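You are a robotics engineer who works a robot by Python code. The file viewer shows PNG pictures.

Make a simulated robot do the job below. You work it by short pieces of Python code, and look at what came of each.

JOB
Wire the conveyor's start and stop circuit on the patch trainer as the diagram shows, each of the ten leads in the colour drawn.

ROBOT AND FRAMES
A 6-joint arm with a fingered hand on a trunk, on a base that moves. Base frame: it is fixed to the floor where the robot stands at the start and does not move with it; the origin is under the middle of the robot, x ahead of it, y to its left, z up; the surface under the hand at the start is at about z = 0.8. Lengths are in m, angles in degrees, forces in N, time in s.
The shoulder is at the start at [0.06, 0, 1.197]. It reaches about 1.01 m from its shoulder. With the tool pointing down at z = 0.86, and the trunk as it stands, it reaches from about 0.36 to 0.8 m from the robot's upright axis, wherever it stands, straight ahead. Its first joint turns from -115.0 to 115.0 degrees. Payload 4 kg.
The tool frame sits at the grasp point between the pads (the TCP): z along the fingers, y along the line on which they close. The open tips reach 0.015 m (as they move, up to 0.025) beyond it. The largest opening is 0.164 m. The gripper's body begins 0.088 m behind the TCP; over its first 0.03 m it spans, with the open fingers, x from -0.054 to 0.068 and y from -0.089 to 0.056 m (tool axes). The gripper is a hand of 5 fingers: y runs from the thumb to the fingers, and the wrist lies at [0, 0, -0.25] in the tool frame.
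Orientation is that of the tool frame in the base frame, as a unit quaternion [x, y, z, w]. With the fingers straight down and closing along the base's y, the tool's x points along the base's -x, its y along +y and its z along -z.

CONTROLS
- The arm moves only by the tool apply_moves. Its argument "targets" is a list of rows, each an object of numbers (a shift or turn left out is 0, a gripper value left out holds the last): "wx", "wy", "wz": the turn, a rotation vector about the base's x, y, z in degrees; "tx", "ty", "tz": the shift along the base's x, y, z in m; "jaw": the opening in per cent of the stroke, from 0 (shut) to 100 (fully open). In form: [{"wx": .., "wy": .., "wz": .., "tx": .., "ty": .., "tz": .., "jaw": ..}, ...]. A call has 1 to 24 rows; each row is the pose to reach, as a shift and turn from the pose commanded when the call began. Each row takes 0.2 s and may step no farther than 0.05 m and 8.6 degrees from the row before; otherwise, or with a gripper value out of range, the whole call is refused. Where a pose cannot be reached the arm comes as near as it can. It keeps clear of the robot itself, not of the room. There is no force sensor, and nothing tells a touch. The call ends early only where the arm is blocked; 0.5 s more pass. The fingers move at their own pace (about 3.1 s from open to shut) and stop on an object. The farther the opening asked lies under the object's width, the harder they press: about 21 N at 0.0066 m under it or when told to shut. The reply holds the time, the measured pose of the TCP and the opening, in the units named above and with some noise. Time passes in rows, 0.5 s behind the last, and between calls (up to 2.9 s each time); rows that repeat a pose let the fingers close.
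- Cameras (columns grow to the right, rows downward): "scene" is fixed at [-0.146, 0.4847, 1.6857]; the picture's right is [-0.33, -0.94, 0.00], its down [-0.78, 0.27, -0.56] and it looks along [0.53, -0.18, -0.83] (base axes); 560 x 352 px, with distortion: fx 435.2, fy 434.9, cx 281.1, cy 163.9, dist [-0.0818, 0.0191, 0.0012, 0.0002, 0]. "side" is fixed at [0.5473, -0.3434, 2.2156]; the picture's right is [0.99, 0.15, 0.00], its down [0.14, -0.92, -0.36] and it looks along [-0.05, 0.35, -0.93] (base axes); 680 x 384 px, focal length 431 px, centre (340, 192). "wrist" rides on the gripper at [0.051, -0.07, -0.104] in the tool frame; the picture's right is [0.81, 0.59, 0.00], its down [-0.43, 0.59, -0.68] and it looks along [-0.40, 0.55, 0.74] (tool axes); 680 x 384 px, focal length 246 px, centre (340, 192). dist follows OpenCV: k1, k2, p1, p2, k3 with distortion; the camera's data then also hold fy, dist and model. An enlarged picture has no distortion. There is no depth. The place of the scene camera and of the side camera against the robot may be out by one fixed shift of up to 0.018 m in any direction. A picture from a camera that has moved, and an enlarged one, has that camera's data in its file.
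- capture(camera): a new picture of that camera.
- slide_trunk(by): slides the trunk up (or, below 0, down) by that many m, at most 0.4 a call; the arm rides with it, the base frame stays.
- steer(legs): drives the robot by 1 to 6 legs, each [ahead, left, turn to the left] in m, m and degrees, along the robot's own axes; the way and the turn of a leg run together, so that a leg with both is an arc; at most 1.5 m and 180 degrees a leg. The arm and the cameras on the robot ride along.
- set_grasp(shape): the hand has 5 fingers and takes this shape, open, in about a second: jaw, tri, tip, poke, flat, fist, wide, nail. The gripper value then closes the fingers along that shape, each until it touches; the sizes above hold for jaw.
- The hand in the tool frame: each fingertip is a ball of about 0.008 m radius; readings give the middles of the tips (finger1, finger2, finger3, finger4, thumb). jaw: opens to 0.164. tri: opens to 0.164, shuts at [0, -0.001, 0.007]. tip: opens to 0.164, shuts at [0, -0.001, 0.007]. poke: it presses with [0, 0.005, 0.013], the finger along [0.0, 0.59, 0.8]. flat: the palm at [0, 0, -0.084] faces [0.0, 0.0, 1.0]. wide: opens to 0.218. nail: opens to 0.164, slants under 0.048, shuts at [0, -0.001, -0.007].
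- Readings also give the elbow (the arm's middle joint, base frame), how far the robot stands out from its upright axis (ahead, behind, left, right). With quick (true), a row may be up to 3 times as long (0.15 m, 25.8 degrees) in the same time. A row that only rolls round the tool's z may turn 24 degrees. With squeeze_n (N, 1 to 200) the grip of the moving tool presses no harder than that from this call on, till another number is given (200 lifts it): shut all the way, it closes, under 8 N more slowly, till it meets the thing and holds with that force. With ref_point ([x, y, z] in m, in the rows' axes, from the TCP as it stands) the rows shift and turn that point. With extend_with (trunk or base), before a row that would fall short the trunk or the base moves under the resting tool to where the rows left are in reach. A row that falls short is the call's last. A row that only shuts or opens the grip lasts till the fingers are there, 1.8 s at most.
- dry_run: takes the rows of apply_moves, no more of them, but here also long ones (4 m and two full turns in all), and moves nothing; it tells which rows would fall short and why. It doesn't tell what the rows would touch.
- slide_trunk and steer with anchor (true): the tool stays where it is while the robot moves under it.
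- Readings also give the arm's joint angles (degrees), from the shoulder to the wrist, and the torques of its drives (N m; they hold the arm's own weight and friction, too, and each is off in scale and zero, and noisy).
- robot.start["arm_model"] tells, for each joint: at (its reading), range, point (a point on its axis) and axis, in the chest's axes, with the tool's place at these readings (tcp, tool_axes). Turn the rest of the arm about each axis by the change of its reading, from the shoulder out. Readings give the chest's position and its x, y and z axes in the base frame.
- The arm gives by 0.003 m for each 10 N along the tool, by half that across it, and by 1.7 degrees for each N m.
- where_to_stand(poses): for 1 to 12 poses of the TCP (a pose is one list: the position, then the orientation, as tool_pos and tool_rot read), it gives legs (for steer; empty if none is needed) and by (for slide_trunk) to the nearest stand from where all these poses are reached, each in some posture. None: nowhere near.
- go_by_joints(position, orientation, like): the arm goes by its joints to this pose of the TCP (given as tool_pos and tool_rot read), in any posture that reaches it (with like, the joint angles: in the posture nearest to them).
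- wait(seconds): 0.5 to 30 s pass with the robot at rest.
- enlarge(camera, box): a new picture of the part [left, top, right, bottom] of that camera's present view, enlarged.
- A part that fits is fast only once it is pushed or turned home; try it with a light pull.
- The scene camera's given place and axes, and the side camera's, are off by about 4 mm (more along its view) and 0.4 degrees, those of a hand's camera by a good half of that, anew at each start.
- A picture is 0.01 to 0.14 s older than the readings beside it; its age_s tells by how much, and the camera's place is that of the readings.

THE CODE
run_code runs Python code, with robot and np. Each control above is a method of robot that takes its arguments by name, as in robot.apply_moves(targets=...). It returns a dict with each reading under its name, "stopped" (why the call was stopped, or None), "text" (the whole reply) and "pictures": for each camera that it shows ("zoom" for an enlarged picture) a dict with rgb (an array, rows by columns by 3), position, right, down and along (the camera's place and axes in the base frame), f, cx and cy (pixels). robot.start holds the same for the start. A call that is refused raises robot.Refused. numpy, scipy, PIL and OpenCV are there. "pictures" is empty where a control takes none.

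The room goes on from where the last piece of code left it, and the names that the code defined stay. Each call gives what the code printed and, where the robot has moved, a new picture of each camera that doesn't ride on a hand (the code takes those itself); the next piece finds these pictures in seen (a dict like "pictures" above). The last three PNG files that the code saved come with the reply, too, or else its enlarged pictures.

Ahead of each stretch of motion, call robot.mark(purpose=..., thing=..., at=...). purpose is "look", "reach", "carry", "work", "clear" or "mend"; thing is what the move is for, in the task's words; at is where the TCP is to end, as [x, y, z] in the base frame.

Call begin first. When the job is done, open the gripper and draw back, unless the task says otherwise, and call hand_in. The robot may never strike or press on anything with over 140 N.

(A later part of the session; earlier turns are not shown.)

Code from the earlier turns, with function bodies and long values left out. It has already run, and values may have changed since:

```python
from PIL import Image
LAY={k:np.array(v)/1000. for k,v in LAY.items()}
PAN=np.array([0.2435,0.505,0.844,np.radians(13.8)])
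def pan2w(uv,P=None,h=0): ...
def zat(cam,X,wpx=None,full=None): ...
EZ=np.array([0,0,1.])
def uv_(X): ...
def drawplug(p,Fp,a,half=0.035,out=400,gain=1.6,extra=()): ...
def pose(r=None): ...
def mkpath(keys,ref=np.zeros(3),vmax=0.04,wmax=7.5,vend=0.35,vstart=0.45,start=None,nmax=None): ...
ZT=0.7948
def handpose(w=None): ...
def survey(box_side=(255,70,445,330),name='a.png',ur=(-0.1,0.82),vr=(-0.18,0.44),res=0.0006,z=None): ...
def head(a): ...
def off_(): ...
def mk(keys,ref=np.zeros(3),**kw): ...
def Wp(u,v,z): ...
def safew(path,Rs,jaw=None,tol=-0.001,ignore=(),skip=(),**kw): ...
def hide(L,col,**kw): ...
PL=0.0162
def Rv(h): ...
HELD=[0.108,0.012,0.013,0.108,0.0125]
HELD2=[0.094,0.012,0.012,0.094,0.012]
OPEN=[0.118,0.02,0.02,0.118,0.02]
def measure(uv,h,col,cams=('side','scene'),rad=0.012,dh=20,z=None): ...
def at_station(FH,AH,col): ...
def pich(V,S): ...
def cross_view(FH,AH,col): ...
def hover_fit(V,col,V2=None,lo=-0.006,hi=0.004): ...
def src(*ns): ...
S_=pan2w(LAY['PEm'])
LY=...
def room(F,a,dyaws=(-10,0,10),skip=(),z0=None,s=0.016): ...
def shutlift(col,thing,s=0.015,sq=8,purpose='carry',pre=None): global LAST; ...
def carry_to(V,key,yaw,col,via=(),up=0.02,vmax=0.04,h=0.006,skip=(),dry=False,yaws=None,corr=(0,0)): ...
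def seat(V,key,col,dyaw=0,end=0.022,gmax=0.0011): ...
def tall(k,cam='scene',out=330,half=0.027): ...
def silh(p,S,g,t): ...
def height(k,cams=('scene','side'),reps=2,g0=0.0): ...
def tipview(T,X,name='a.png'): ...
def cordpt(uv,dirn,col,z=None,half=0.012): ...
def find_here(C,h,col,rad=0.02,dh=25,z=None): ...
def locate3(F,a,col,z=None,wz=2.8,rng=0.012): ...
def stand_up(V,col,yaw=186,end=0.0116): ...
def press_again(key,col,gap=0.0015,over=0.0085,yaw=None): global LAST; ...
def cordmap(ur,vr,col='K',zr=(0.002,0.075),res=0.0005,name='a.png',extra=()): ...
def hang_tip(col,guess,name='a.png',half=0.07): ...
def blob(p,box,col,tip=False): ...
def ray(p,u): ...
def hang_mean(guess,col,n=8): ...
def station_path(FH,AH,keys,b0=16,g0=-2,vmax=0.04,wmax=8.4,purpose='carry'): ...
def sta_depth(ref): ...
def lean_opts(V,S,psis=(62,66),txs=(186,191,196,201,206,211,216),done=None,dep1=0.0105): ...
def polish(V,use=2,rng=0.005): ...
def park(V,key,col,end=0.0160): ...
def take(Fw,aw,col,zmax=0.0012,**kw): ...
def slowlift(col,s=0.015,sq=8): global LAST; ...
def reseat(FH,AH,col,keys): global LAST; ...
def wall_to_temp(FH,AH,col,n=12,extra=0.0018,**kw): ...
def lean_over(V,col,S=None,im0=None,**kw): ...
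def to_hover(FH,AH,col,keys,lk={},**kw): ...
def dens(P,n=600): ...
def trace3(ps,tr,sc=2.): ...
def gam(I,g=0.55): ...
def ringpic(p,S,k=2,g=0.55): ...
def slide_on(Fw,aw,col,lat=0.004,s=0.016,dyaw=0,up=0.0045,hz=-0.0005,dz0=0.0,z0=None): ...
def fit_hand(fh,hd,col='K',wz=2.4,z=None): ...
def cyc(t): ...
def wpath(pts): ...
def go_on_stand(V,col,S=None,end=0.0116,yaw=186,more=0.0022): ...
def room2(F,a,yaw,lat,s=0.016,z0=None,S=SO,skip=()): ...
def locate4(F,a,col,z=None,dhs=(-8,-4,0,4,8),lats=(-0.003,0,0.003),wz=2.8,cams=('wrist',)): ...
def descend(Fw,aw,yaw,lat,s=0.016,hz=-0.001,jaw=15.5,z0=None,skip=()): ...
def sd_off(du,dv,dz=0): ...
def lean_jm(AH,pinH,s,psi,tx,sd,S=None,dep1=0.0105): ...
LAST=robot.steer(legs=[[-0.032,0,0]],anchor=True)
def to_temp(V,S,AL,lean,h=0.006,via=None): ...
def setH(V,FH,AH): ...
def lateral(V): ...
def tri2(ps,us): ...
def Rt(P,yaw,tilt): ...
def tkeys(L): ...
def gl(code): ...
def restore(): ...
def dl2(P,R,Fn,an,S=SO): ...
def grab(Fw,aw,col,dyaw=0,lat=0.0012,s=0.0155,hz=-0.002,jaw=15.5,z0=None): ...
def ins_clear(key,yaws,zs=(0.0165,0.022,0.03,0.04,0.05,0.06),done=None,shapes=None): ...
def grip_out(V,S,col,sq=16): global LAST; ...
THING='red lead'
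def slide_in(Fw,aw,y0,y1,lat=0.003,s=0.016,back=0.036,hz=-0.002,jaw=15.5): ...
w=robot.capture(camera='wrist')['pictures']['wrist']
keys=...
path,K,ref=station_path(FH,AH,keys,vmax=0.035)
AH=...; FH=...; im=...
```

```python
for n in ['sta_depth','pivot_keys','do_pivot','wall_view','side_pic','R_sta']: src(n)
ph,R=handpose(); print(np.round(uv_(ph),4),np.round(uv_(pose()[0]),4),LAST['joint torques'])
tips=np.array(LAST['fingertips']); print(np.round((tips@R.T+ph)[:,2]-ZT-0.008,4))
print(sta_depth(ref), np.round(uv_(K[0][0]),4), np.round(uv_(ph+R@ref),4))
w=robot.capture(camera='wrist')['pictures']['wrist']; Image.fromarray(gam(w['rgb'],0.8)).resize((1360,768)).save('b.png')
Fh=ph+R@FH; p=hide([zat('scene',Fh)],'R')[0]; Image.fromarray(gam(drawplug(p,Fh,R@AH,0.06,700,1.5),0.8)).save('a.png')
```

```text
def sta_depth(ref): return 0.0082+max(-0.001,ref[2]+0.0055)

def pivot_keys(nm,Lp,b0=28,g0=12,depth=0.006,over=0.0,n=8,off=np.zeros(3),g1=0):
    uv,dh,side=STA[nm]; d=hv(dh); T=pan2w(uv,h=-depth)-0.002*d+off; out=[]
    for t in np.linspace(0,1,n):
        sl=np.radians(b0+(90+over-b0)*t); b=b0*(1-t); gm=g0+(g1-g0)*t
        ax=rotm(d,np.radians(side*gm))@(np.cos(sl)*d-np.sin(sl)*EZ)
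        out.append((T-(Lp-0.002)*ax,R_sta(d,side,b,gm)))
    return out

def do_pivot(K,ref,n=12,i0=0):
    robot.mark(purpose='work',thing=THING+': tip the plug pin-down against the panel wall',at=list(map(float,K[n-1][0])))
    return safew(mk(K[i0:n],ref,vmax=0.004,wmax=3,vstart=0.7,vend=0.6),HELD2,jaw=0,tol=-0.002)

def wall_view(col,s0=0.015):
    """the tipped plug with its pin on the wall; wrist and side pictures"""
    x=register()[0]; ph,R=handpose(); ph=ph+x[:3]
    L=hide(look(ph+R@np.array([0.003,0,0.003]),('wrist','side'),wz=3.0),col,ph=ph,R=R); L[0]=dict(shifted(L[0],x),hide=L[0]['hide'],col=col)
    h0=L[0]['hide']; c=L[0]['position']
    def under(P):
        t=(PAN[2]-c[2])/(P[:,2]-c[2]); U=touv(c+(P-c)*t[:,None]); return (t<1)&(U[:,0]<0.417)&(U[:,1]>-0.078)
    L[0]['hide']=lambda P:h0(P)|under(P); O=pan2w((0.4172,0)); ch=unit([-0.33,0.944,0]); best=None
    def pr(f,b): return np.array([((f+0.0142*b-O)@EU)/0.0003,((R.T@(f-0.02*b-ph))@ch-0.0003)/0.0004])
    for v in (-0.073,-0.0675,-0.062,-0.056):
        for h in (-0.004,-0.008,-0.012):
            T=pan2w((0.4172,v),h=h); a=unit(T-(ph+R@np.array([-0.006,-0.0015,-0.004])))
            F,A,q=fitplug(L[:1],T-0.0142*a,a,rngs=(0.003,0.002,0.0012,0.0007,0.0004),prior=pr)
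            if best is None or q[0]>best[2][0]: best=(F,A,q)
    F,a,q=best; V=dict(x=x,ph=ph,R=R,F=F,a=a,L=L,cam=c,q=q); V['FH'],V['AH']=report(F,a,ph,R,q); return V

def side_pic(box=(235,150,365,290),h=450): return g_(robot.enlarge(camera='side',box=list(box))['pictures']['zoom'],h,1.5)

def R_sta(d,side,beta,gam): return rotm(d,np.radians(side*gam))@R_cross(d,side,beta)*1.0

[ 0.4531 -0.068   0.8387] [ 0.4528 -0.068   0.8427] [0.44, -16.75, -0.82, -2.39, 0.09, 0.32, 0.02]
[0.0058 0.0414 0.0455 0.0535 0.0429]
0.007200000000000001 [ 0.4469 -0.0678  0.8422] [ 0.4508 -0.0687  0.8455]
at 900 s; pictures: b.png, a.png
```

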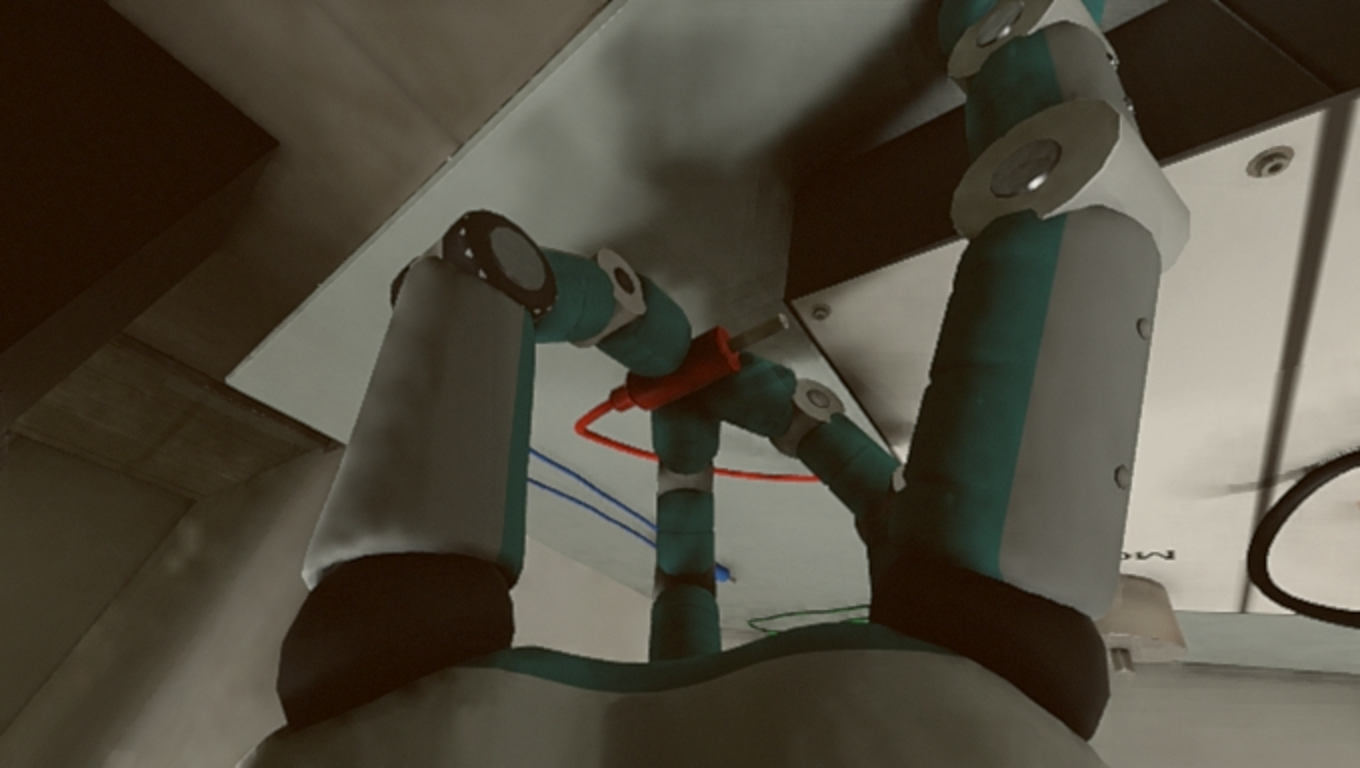

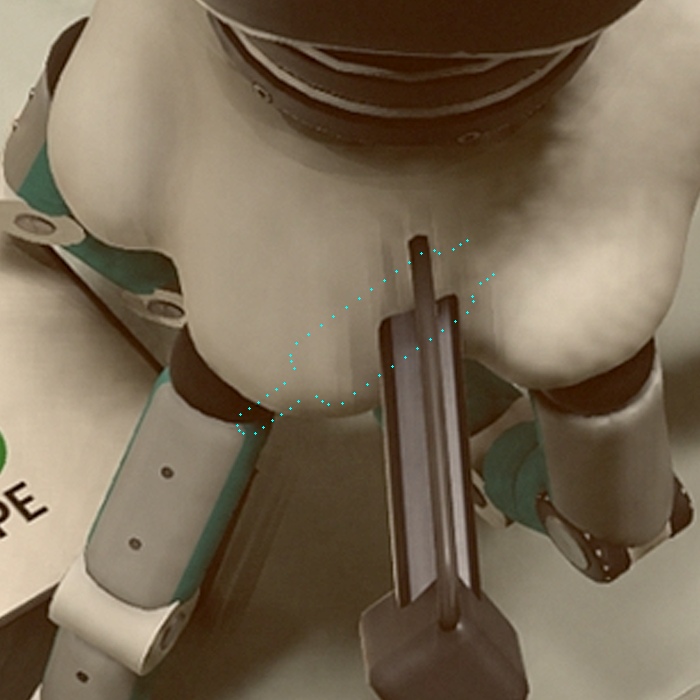

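```python
def do_pivot(K,ref,n=12,i0=0):
    robot.mark(purpose='work',thing=THING+': tip the plug pin-down against the panel wall',at=list(map(float,K[n-1][0])))
    ph,R=handpose(); P=ph+R@ref; keys=list(K[i0:n])
    if i0==0 and P[2]-keys[0][0][2]>0.003: keys=[(np.r_[P[:2],keys[0][0][2]+0.0005],keys[0][1])]+keys
    return safew(mk(keys,ref,vmax=0.004,wmax=3,vstart=0.7,vend=0.6),HELD2,jaw=0,tol=-0.002)
V=wall_to_temp(FH,AH,'R')
```

```text
rows 10 joint margin 14 chest 0.143 step 9 min q5 13 end [ 25.  31. 132. -21.  15.  -4.] {'panel': -1, 'table': 0}
t 902.7 err mm [ 2.2  1.5 -2.2] deg 0.34 width 0.0102 q [24.4, 30.7, 0.0, 131.7, -21.4, 15.5, -3.8]
wrist tied to ['PEm', '24'] shift [-1.2 -0.1 -0.9] [ 0.04  0.   -0.08] rms 0.4
front [ 7.8 -0.4  5.9] axis [0.703 0.059 0.709] psi 45 (27, 27) ['T s=15.8 d=11.4', 'f2 s=10.2 d=15.5', 'f3 s=19.0 d=13.2'] off chord 2.3 | tip [ 0.416 -0.066] -8.3 over panel tilt 38.6
3.3 psi 62 tool x 201 jm 5 {'panel': 6, 'table': 3}
3.2 psi 62 tool x 197 jm 6 {'panel': 6, 'table': 3}
rows 10 joint margin 5 chest 0.115 step 21 min q5 15 end [   3.   30.  142. -100.   27.   74.] {'panel': 7, 'table': 19}
t 905.3 err mm [-0.4 -0.2  1.6] deg 0.26 width 0.0093 q [2.8, 28.6, 0.0, 141.9, -98.5, 26.8, 72.3]
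wrist tied to ['PEm'] shift [-0.8  0.4 -1.3] [0.01 0.02 0.  ] rms 0.0
front [9.1 0.4 6.1] axis [0.766 0.09  0.637] psi 40 (35, 39) ['T s=16.8 d=11.9', 'f2 s=10.5 d=14.5', 'f3 s=19.8 d=13.1'] off chord 3.1 | tip [ 0.3692 -0.0535] 5.2 over panel tilt 21.4
front [ 9.4 -0.2  5.1] axis [0.76  0.096 0.642] psi 40 ((63, 80), 'axial 0.0 (7.0)') ['T s=16.4 d=10.9', 'f2 s=10.0 d=14.2', 'f3 s=19.3 d=13.8'] off chord 2.2 | tip [ 0.3688 -0.0542] 5.9 over panel tilt 21.1
at 905 s; pictures: scene, side, a.png
```

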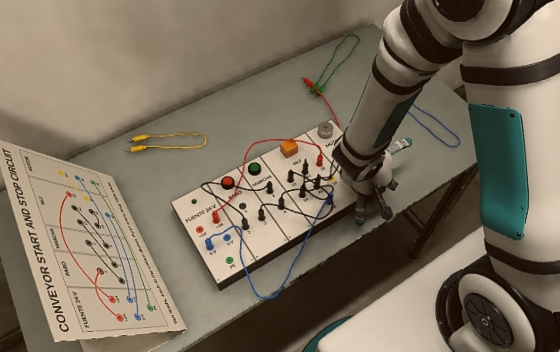

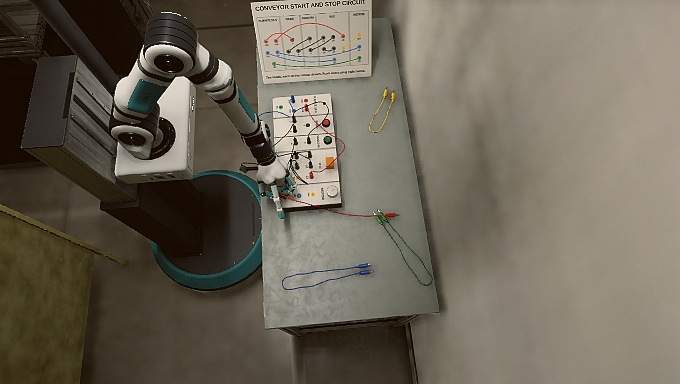

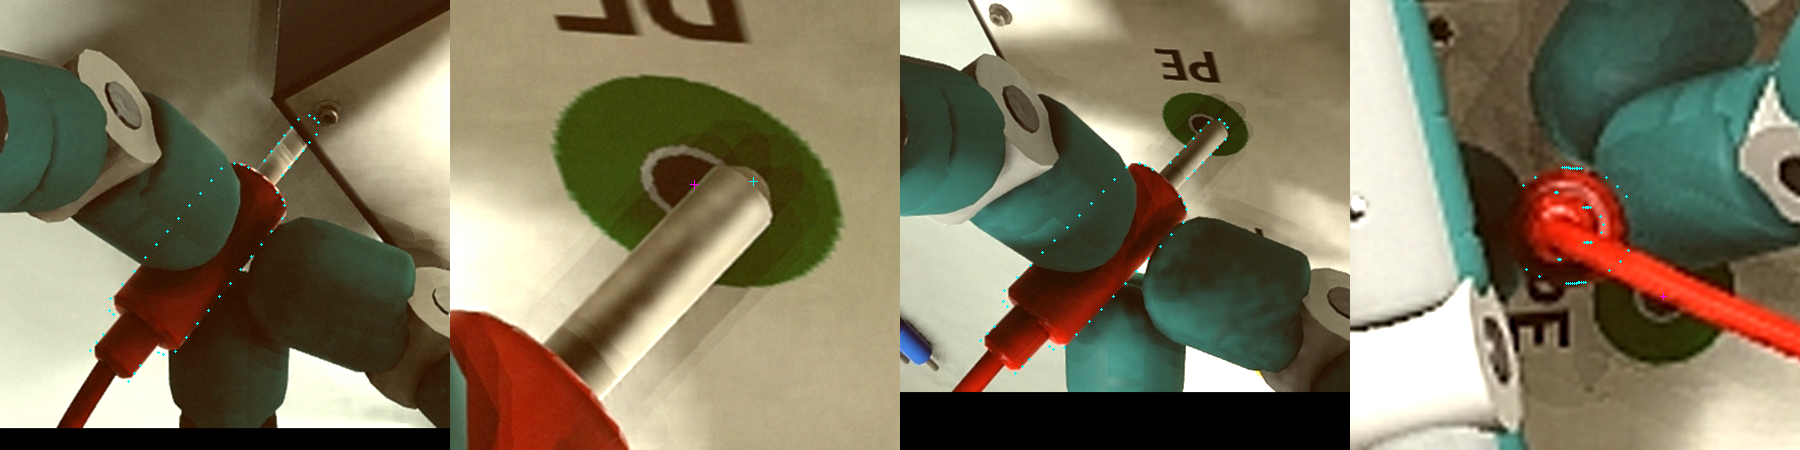

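```python
V,ok=stand_up(V,'R'); print(ok)
```

```text
t 906.3 width 0.0093 
wrist tied to ['PEm'] shift [-0.   0.4 -0.2] [0. 0. 0.] rms 0.0
front [8.9 0.2 6. ] axis [0.729 0.112 0.675] psi 42 (27, 27) ['T s=17.1 d=11.0', 'f2 s=10.6 d=14.4', 'f3 s=19.3 d=13.7'] off chord 2.4 | tip [ 0.3752 -0.047 ] -2.5 over panel tilt 18.9
t 908.2 width 0.0081 
wrist tied to ['PEm', 'M+'] shift [-1.   0.2  0.8] [ 0.01 -0.04 -0.  ] rms 0.1
front [ 4.2 -0.5  8.5] axis [0.46  0.059 0.886] psi 62 (21, 25) ['T s=17.0 d=11.3', 'f2 s=15.6 d=13.7', 'f3 s=17.6 d=13.8'] off chord 0.6 | tip [ 0.3761 -0.0465] -9.2 over panel tilt 4.5
rows 9 joint margin 7 chest 0.130 step 27 min q5 15 end [ 19.  30. 130.   0.  20. -25.] {'panel': 5, 'table': 7, 'A2': 27, 'A1l': 27}
t 910.6 err mm [ 0.2 -0.9 -0.5] deg 0.57 width 0.0236 q [19.2, 28.9, 0.0, 130.7, 0.2, 19.9, -25.9]
wrist tied to ['24', 'M+'] shift [ 0.1 -1.7 -1.8] [ 0.    0.04 -0.04] rms 0.2
front [ 0.8 -1.1 17.8] axis [ 0.022 -0.003  1.   ] psi 89 (28, 29) ['T s=24.9 d=18.5', 'f2 s=25.6 d=20.4', 'f3 s=25.0 d=21.8'] off chord -6.5 | tip [ 0.3759 -0.047 ] -10.2 over panel tilt 1.2
True
at 911 s; pictures: scene, side, b.png, a.png
```

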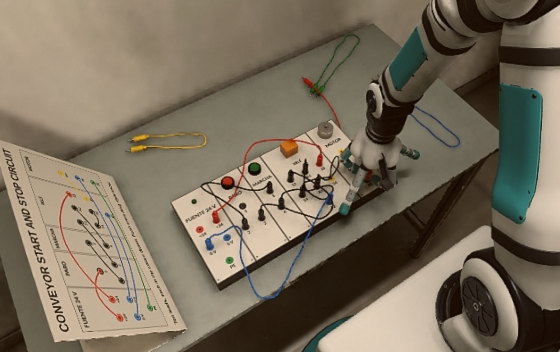

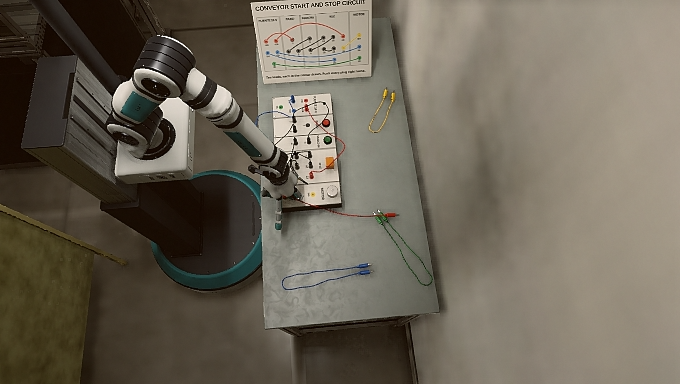

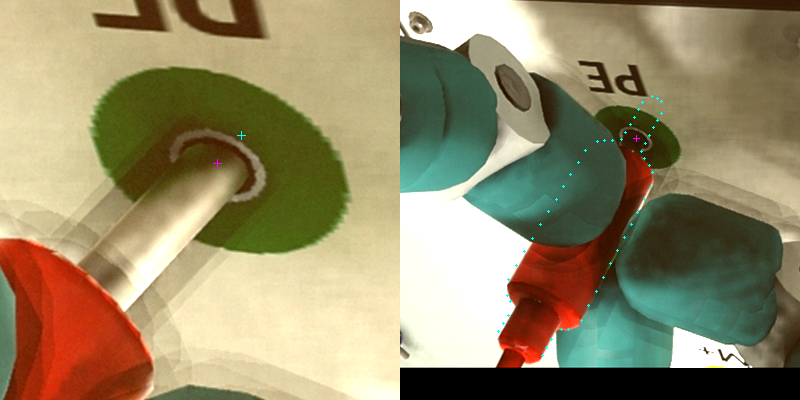

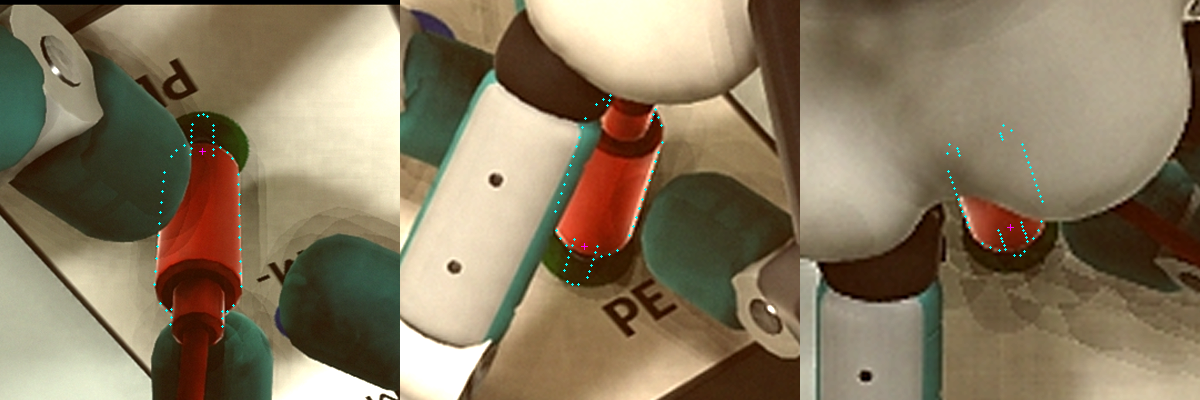

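```python
V=grip_out(V,S_,'R')
keys=[(Wp(0.368,-0.047,PAN[2]+0.085),Rv(187)),(Wp(0.335,-0.043,PAN[2]+0.125),Rv(191)),(Wp(0.285,-0.035,PAN[2]+0.135),Rv(196))]
robot.mark(purpose='carry',thing=THING+': draw the loose plug clear of the green lead',at=list(map(float,keys[-1][0])))
if V['q'][0]>15 and safew(mk(keys,vmax=0.022,wmax=8,vend=0.3),HELD2,jaw=0):
    ts=survey()
    z=zat('scene',Wp(0.40,0.2,ZT+0.02),260); Image.fromarray(z['rgb']).save('b.png')
```

```text
centre [-1.  -0.2  1.4]
shut 912.3 0.007
t 913.5 width 0.0068 
wrist tied to ['PEm', '24'] shift [-1.  -0.5 -0.8] [ 0.02  0.01 -0.07] rms 0.3
front [ 0.4  0.8 20.1] axis [0.029 0.014 0.999] psi 88 ((31, 32), 'axial -0.2 3.5') ['T s=27.1 d=12.6', 'f2 s=27.6 d=11.0', 'f3 s=27.6 d=11.9'] off chord -3.8 | tip [ 0.3751 -0.0467] 7.0 over panel tilt 1.9
front [ 0.4  0.8 20.1] axis [0.028 0.012 1.   ] psi 88 ((31, 34), 'axial 0.0 3.6') ['T s=27.0 d=12.7', 'f2 s=27.6 d=10.9', 'f3 s=27.6 d=11.9'] off chord -3.9 | tip [ 0.3751 -0.0467] 7.1 over panel tilt 1.8
rows 9 joint margin 14 chest 0.134 step 3 min q5 23 end [  5.  12. 133.   0.  35. -22.] {'A2': 30}
t 916.2 err mm [1.9 0.4 0.7] deg 0.35 width 0.0068 q [5.4, 10.9, 0.0, 133.0, 0.1, 36.0, -21.3]
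at 916 s; pictures: scene, side, a.png, b.png
```

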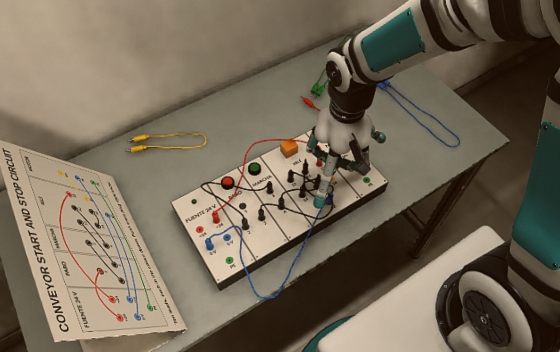

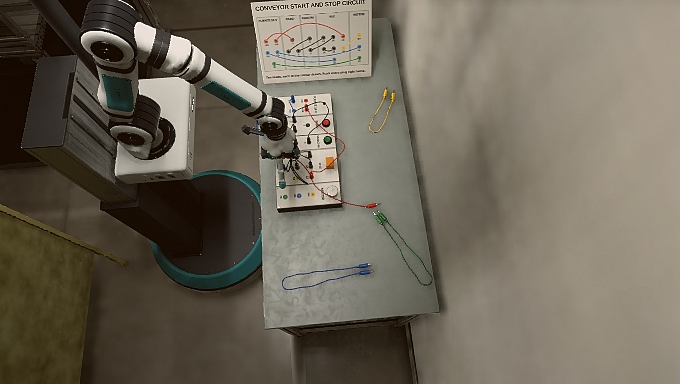

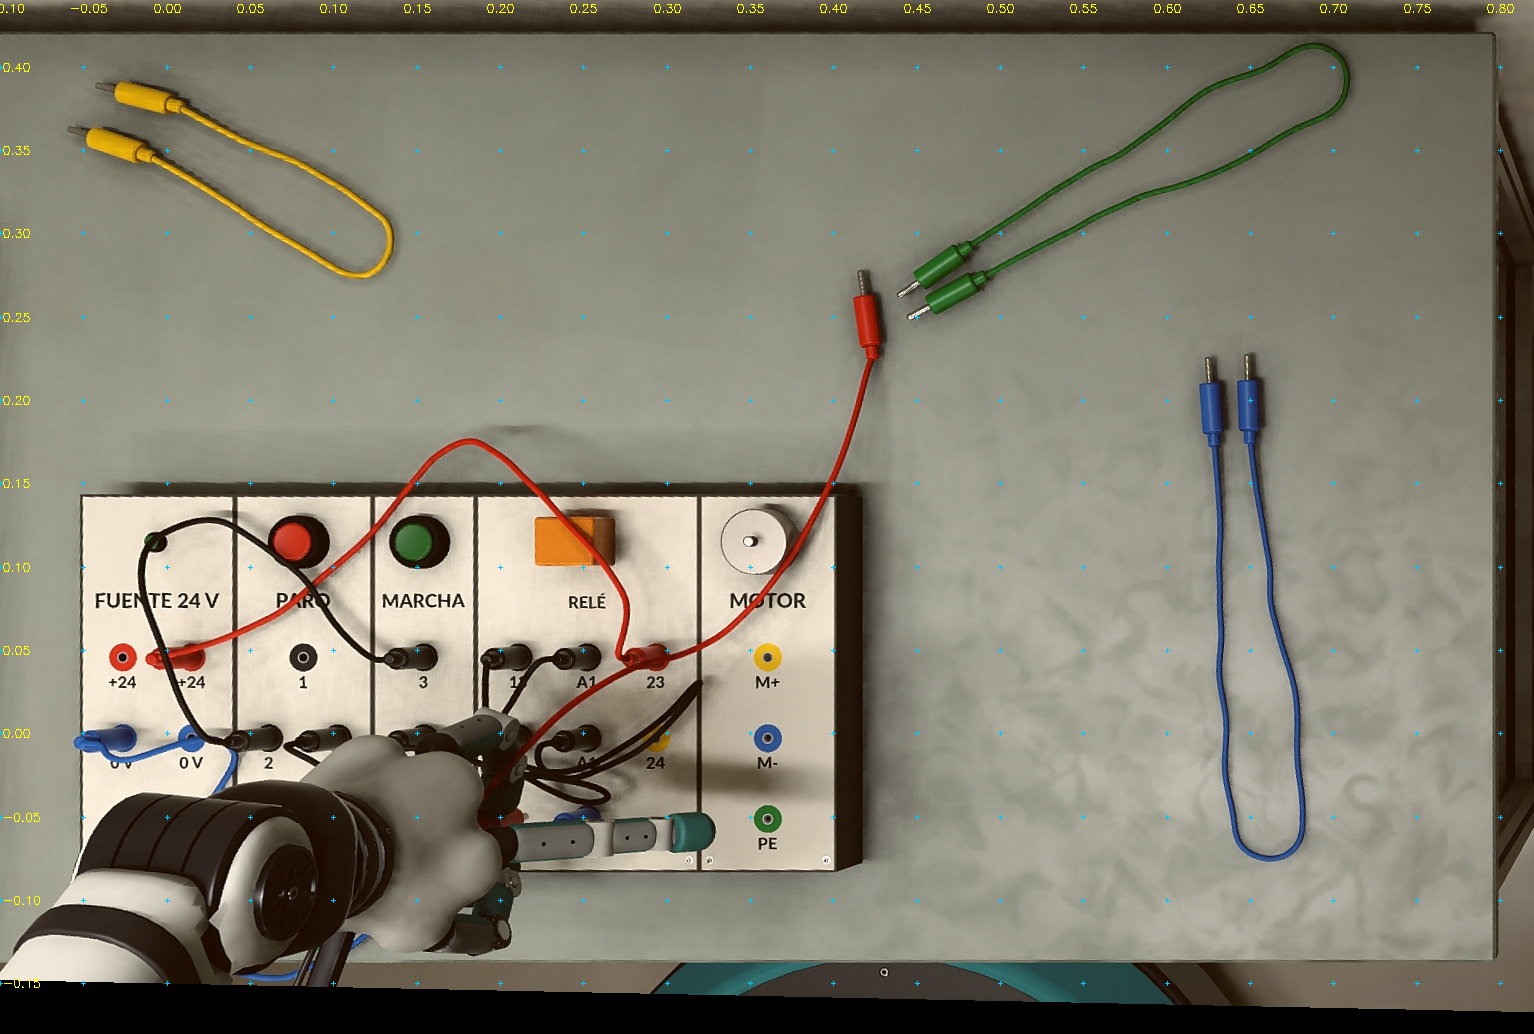

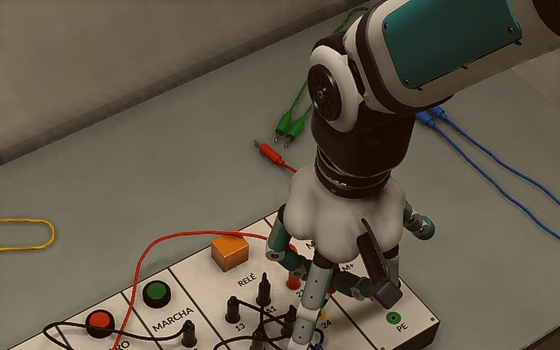

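```python
keys=tkeys([(0.33,0.04,0.265,198,4),(0.385,0.15,0.345,200,13),(0.37,0.2,0.405,200,21),(0.315,0.25,0.415,200,25),(0.26,0.29,0.41,200,28)])
robot.mark(purpose='carry',thing=THING+': lay its loose plug where it can be gripped',at=list(map(float,keys[-1][0])))
path=mk(keys,vmax=0.03,wmax=8,vend=0.12,vstart=0.4)
if safew(path,HELD2,jaw=0):
    hang_tip('R',Wp(0.26,0.32,ZT+0.05),half=0.1)
```

```text
rows 20 joint margin 15 chest 0.139 step 4 min q5 37 end [  1.  25.  81.   0.  46. -21.] {}
t 921.4 err mm [-0.3  0.3  0.2] deg 0.37 width 0.0066 q [0.9, 24.1, 0.0, 81.5, 0.0, 46.5, -21.1]
at 923 s; pictures: scene, side, a.png
```

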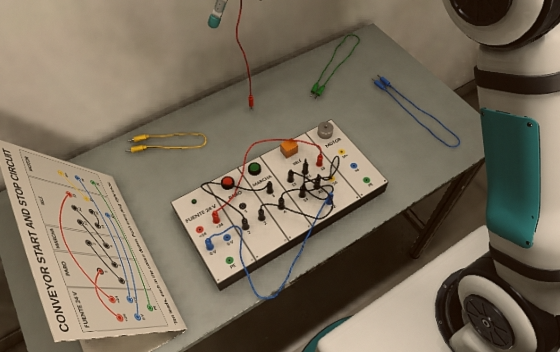

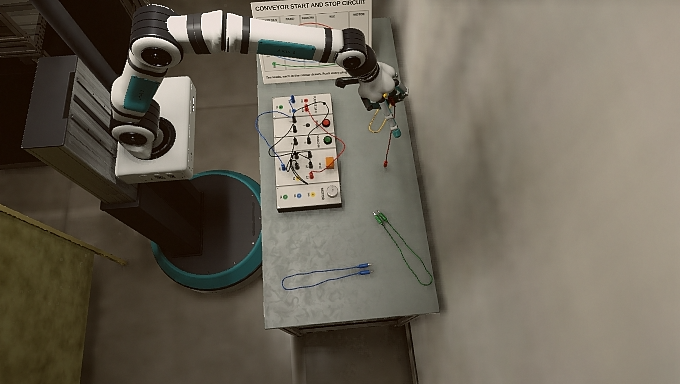

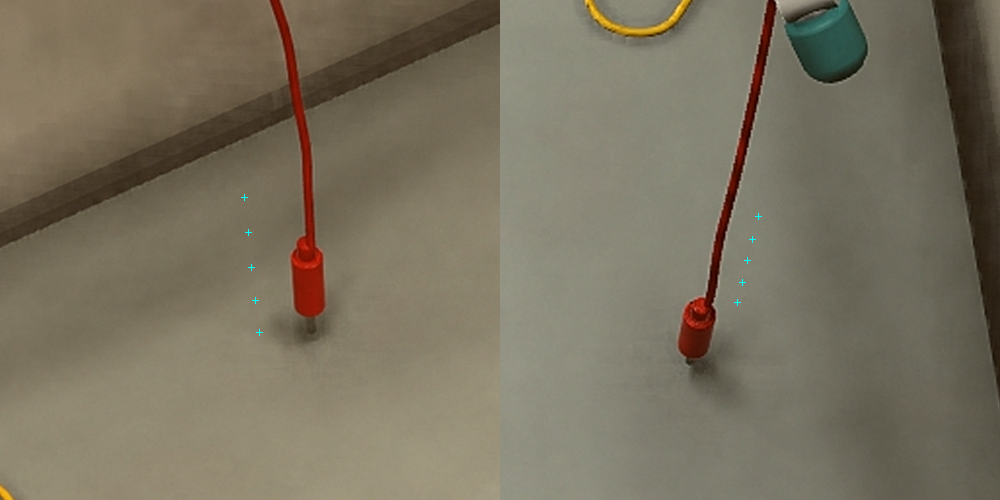

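```python
X=hang_mean(Wp(0.283,0.30,ZT+0.033),'R',n=3)
print(np.round(uv_(handpose()[0]),3))
```

```text
scene [[276, 276, 276], [173, 173, 173]]
side [[339, 339, 339], [188, 188, 188]]
body middle [0.281 0.301] 0.036 over table
[0.261 0.291 1.204]
at 924 s; pictures: a.png
```

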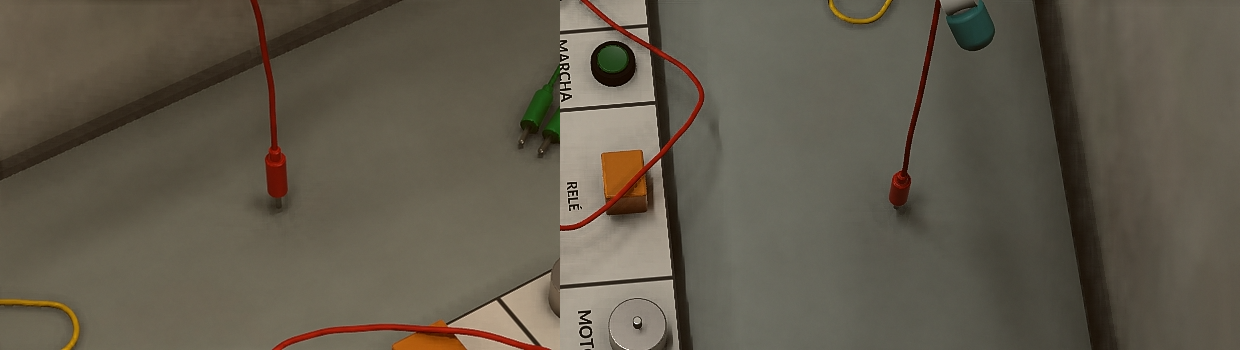

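```python
def hover_end(V,key,yaw,h=0.006):
    S=pan2w(LAY[key]); R1=Rv(yaw); end=S+h*EZ-R1@(V['FH']+PL*V['AH']); return [(end+0.014*EZ,R1),(end,R1)]
def hover_chk(V,key,col):
    S=pan2w(LAY[key]); V=hover_fit(V,col); print('tip off the hole',np.round((uv_(V['F']+PL*V['a'])-uv_(S))*1000,1)); Image.fromarray(pich(V,S)).save('a.png'); return V
o_=off_(); pts=[]
for i in range(1,11):
    t=cyc(i/10); z=0.41+0.014*np.sin(np.pi*min(1,i/10.5))**0.7
    pts.append((0.26+(0.243-0.26)*t,0.29+(0.335-0.29)*t,z,200,28+2*t))
p1=[(P-o_,R) for P,R in tkeys(pts)]
k2=tkeys([(0.245,0.329,0.402,200,29),(0.257,0.298,0.391,200,26),(0.275,0.25,0.364,200,21),(0.303,0.18,0.313,200,13),(0.335,0.112,0.25,200,6),(0.366,0.06,0.175,200,1)])+hover_end(V,'M+',200)
p2=mkpath([(P-o_,R) for P,R in k2],vmax=0.035,wmax=8,vend=0.12,vstart=0.25,start=p1[-1])
robot.mark(purpose='carry',thing=THING+': lay the loose plug down and take the held one to a free socket',at=list(map(float,k2[-1][0])))
if safew(p1+p2,HELD2,jaw=0):
    V=hover_chk(V,'M+','R'); ts=survey(name='b.png')
```

```text
rows 27 joint margin 32 chest 0.216 step 5 min q5 30 end [ 15.  35. 115.   0.  30. -36.] {'motor': 28, 'panel': 29, 'A1l': 19}
t 931.5 err mm [-0.4 -0.8 -1.5] deg 0.36 width 0.0066 q [15.8, 34.2, 0.0, 115.2, 0.8, 30.4, -36.7]
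wrist tied to ['M-', '24', 'M+'] shift [ 0.  -0.2  0.5] [ 0.01 -0.01 -0.1 ] rms 0.2
front [ 0.5  1.  21. ] axis [0.041 0.016 0.999] psi 87 ((29, 31), 'axial -0.2 5.0') ['T s=28.0 d=12.8', 'f2 s=28.4 d=11.0', 'f3 s=28.5 d=11.6'] off chord -3.6 | tip [0.3757 0.046 ] 3.6 over panel tilt 2.9
tip off the hole [-0.2 -1.1  3.6]
at 932 s; pictures: scene, side, a.png, b.png
```

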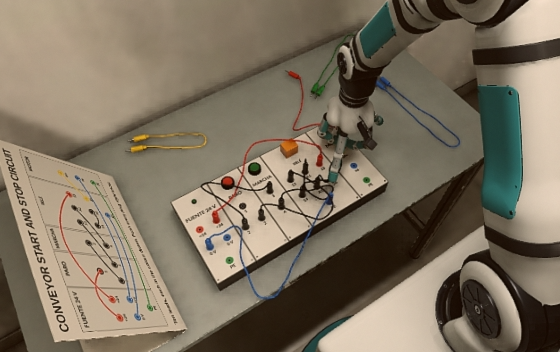

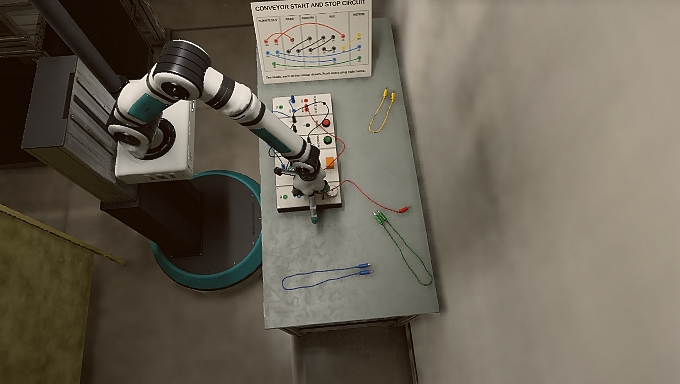

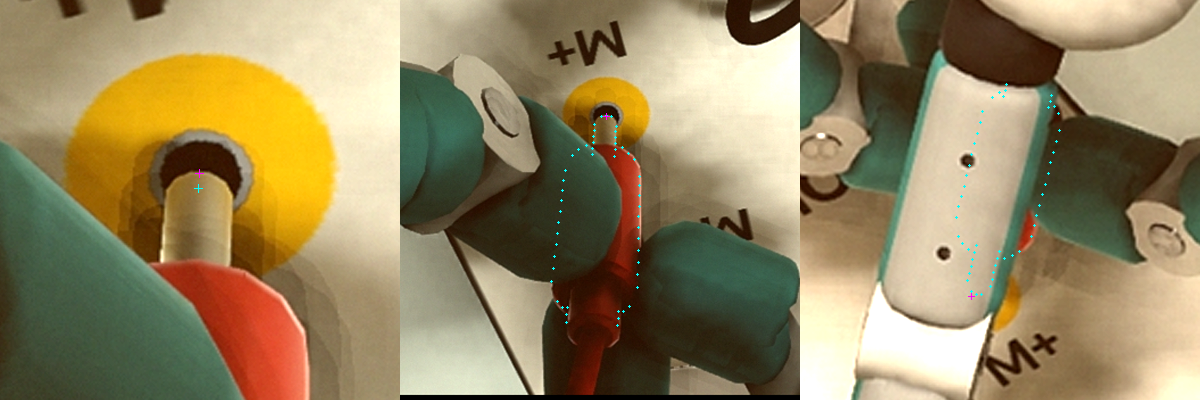

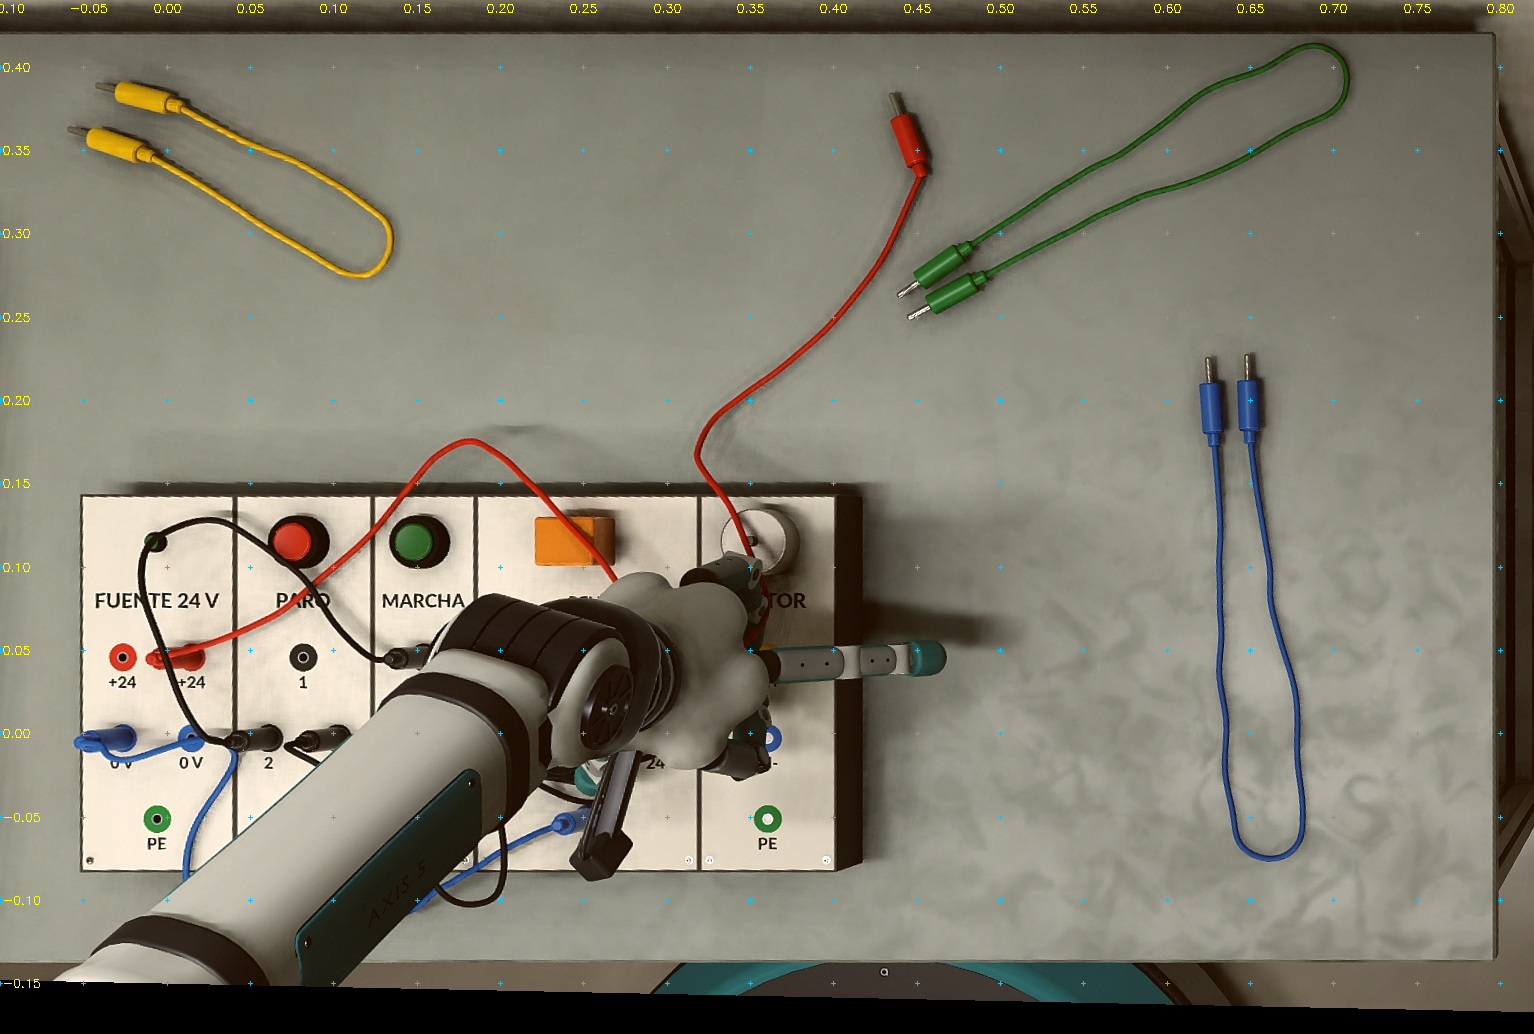

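```python
F,a,im=measure((0.445,0.357),108,'R'); Image.fromarray(im).save('a.png')
LY.pop('Ra2',None); LY['Ra1']=(tuple(uv_(F)[:2]),head(a)); LY['G1']=((0.451,0.272),-145); LY['G2']=((0.459,0.258),-152)
room(F,a,dyaws=(0,13,18,22,26),skip=('Ra1',))
for d in (0.01,0.02,0.03): print(d); room(F-d*a,a,dyaws=(5,13),skip=('Ra1',))
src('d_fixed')
```

```text
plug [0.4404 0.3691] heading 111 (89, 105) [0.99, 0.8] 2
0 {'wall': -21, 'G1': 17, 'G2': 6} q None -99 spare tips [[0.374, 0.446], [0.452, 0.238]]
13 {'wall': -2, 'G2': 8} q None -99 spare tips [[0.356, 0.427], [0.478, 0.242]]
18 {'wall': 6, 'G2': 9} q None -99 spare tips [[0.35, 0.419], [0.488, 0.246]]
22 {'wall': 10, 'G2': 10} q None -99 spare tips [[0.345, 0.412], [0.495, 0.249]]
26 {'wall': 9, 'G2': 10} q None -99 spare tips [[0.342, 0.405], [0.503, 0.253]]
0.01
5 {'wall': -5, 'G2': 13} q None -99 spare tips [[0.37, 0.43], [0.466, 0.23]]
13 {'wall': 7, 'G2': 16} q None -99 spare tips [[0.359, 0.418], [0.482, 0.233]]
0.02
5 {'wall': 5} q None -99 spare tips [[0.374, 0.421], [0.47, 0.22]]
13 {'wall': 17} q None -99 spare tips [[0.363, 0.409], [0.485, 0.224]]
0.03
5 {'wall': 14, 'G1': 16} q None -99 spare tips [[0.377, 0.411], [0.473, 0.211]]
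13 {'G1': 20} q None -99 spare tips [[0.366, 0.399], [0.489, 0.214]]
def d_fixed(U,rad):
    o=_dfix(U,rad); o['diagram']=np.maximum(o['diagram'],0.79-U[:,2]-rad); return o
at 932 s; pictures: a.png
```

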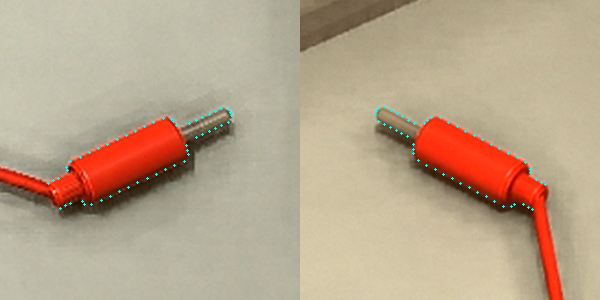

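```python
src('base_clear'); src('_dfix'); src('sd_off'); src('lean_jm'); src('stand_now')
gapM=park(V,'M+','R'); print(gapM)
ts=survey()
```

```text
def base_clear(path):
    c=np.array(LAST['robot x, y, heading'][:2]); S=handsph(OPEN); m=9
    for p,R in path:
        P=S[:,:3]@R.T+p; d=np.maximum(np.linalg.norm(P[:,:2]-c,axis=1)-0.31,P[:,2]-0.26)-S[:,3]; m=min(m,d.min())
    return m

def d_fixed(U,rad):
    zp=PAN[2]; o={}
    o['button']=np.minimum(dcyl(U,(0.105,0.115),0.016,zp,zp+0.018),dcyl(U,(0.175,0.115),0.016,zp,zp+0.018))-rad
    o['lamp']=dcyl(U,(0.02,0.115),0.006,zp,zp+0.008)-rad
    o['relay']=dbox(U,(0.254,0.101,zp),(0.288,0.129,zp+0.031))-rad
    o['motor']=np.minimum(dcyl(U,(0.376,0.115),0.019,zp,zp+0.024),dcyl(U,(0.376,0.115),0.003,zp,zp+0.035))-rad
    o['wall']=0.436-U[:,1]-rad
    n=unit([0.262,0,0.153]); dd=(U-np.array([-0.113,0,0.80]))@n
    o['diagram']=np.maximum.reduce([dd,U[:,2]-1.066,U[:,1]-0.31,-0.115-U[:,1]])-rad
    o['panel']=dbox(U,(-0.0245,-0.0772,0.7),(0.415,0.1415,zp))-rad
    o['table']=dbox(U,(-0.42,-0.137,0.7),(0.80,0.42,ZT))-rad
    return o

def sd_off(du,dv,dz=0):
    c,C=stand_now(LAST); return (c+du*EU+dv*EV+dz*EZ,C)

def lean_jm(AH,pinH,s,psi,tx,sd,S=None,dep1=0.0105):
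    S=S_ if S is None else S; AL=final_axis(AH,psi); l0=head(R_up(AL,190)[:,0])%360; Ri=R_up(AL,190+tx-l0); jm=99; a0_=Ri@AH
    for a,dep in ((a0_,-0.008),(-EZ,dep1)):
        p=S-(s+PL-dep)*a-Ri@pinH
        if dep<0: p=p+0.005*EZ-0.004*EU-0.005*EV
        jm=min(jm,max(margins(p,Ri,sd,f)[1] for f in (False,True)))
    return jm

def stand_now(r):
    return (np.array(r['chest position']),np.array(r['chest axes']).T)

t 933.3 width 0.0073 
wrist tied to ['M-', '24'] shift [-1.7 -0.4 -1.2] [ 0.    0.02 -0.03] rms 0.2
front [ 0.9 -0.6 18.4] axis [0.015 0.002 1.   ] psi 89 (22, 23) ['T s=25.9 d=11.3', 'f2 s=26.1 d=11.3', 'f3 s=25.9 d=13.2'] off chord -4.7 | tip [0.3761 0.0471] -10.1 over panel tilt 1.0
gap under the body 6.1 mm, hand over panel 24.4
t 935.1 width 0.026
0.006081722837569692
at 935 s; pictures: scene, side, a.png
```

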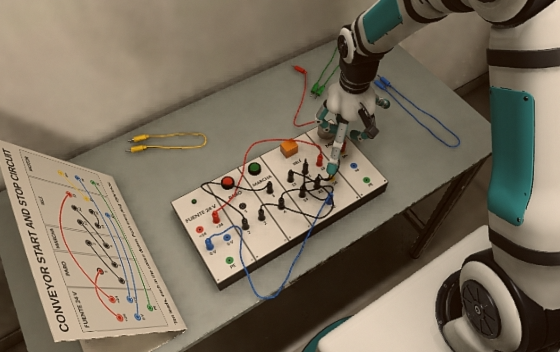

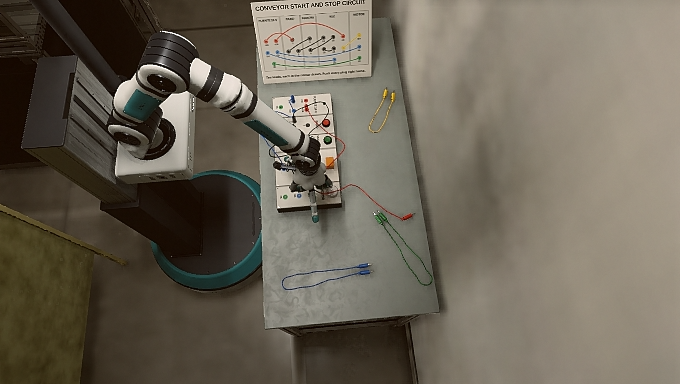

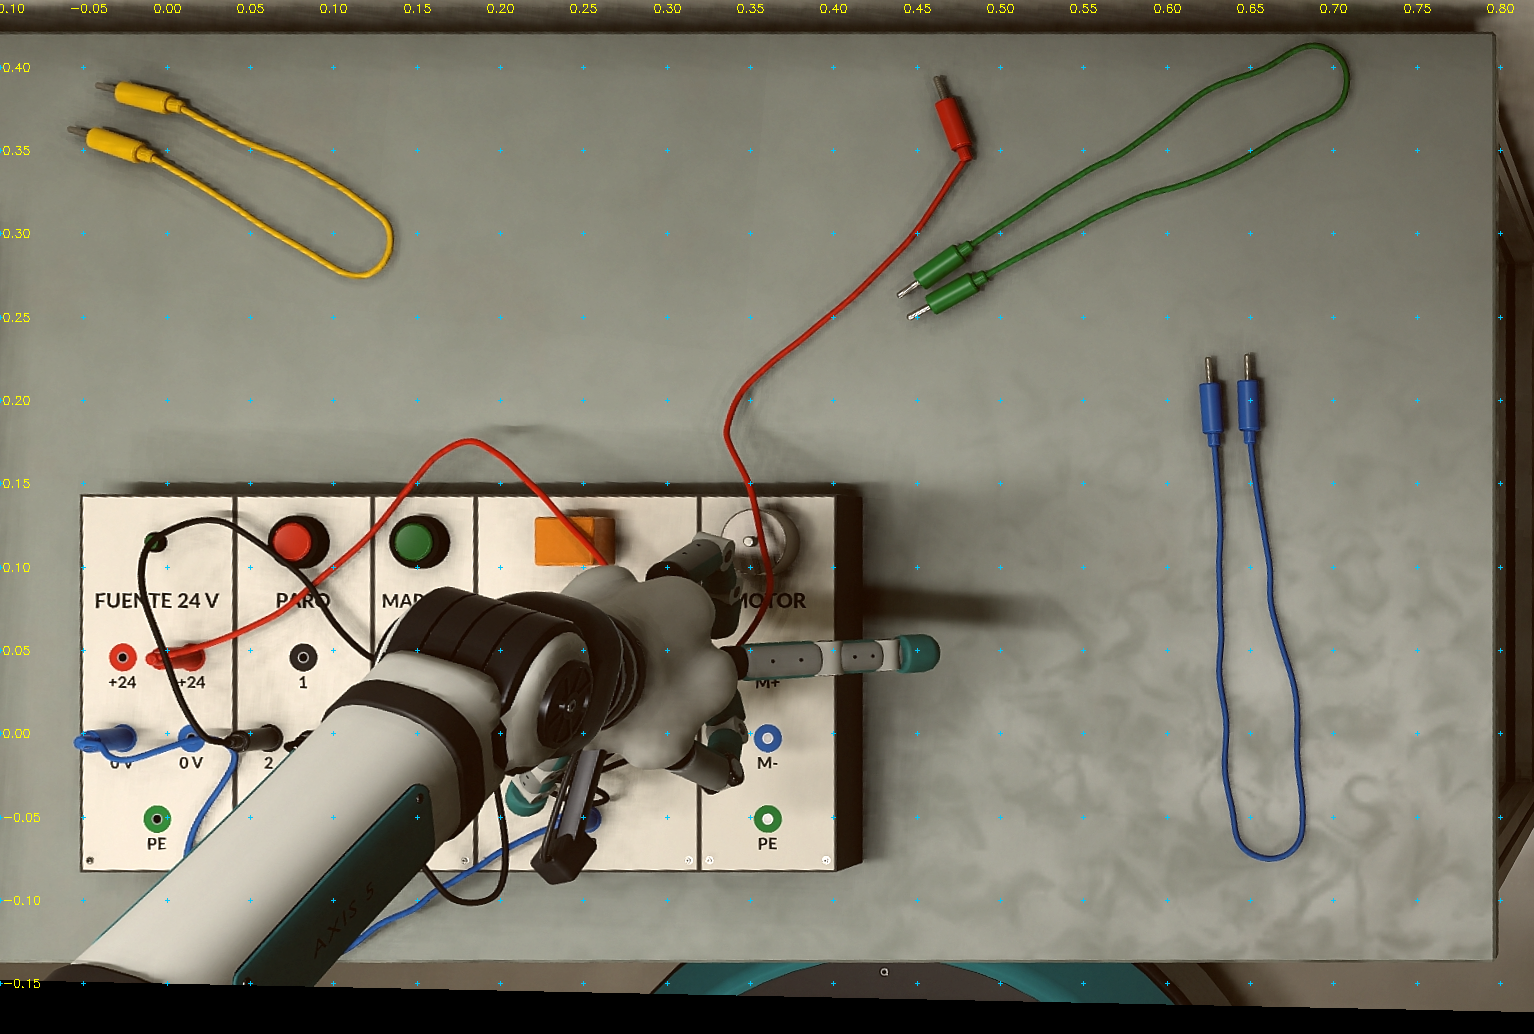

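```python
F,a,im=measure((0.472,0.366),110,'R'); Image.fromarray(im).save('a.png'); LY['Ra1']=(tuple(uv_(F)[:2]),head(a))
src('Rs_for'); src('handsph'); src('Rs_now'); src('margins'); print(OPEN,HELD,HELD2)
for s in (0.016,0.02,0.024,0.028):
    print(s,[(dy,room2(F,a,head(a)+dy,0.0,s=s,skip=('Ra1',))[0]) for dy in (13,17,21)])
```

```text
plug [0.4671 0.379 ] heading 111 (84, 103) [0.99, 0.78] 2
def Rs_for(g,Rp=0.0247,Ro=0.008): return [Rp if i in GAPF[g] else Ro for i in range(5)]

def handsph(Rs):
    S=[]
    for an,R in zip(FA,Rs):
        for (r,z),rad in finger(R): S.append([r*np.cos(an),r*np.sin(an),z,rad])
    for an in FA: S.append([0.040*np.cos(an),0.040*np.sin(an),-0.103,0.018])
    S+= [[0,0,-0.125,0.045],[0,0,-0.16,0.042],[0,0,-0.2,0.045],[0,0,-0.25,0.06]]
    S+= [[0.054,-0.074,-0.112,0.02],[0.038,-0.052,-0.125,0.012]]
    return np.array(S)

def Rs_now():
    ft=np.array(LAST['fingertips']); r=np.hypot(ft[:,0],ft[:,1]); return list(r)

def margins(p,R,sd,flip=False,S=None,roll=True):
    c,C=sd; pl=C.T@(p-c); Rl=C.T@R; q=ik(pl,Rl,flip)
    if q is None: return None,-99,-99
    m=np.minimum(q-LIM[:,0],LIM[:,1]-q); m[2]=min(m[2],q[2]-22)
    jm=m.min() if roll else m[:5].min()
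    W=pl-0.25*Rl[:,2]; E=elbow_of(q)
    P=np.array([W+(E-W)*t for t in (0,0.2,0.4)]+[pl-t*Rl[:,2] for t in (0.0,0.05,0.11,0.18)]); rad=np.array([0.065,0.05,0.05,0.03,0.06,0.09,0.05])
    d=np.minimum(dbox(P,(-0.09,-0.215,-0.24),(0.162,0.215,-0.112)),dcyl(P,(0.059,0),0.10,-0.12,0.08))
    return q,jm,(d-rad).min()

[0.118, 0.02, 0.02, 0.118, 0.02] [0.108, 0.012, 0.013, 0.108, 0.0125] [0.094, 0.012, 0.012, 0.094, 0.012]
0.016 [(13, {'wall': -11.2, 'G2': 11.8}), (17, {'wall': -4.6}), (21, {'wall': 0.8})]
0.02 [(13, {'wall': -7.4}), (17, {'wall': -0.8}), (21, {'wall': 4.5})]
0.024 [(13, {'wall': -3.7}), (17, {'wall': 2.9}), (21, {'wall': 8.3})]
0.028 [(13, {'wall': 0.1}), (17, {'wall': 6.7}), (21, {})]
at 935 s; pictures: a.png
```

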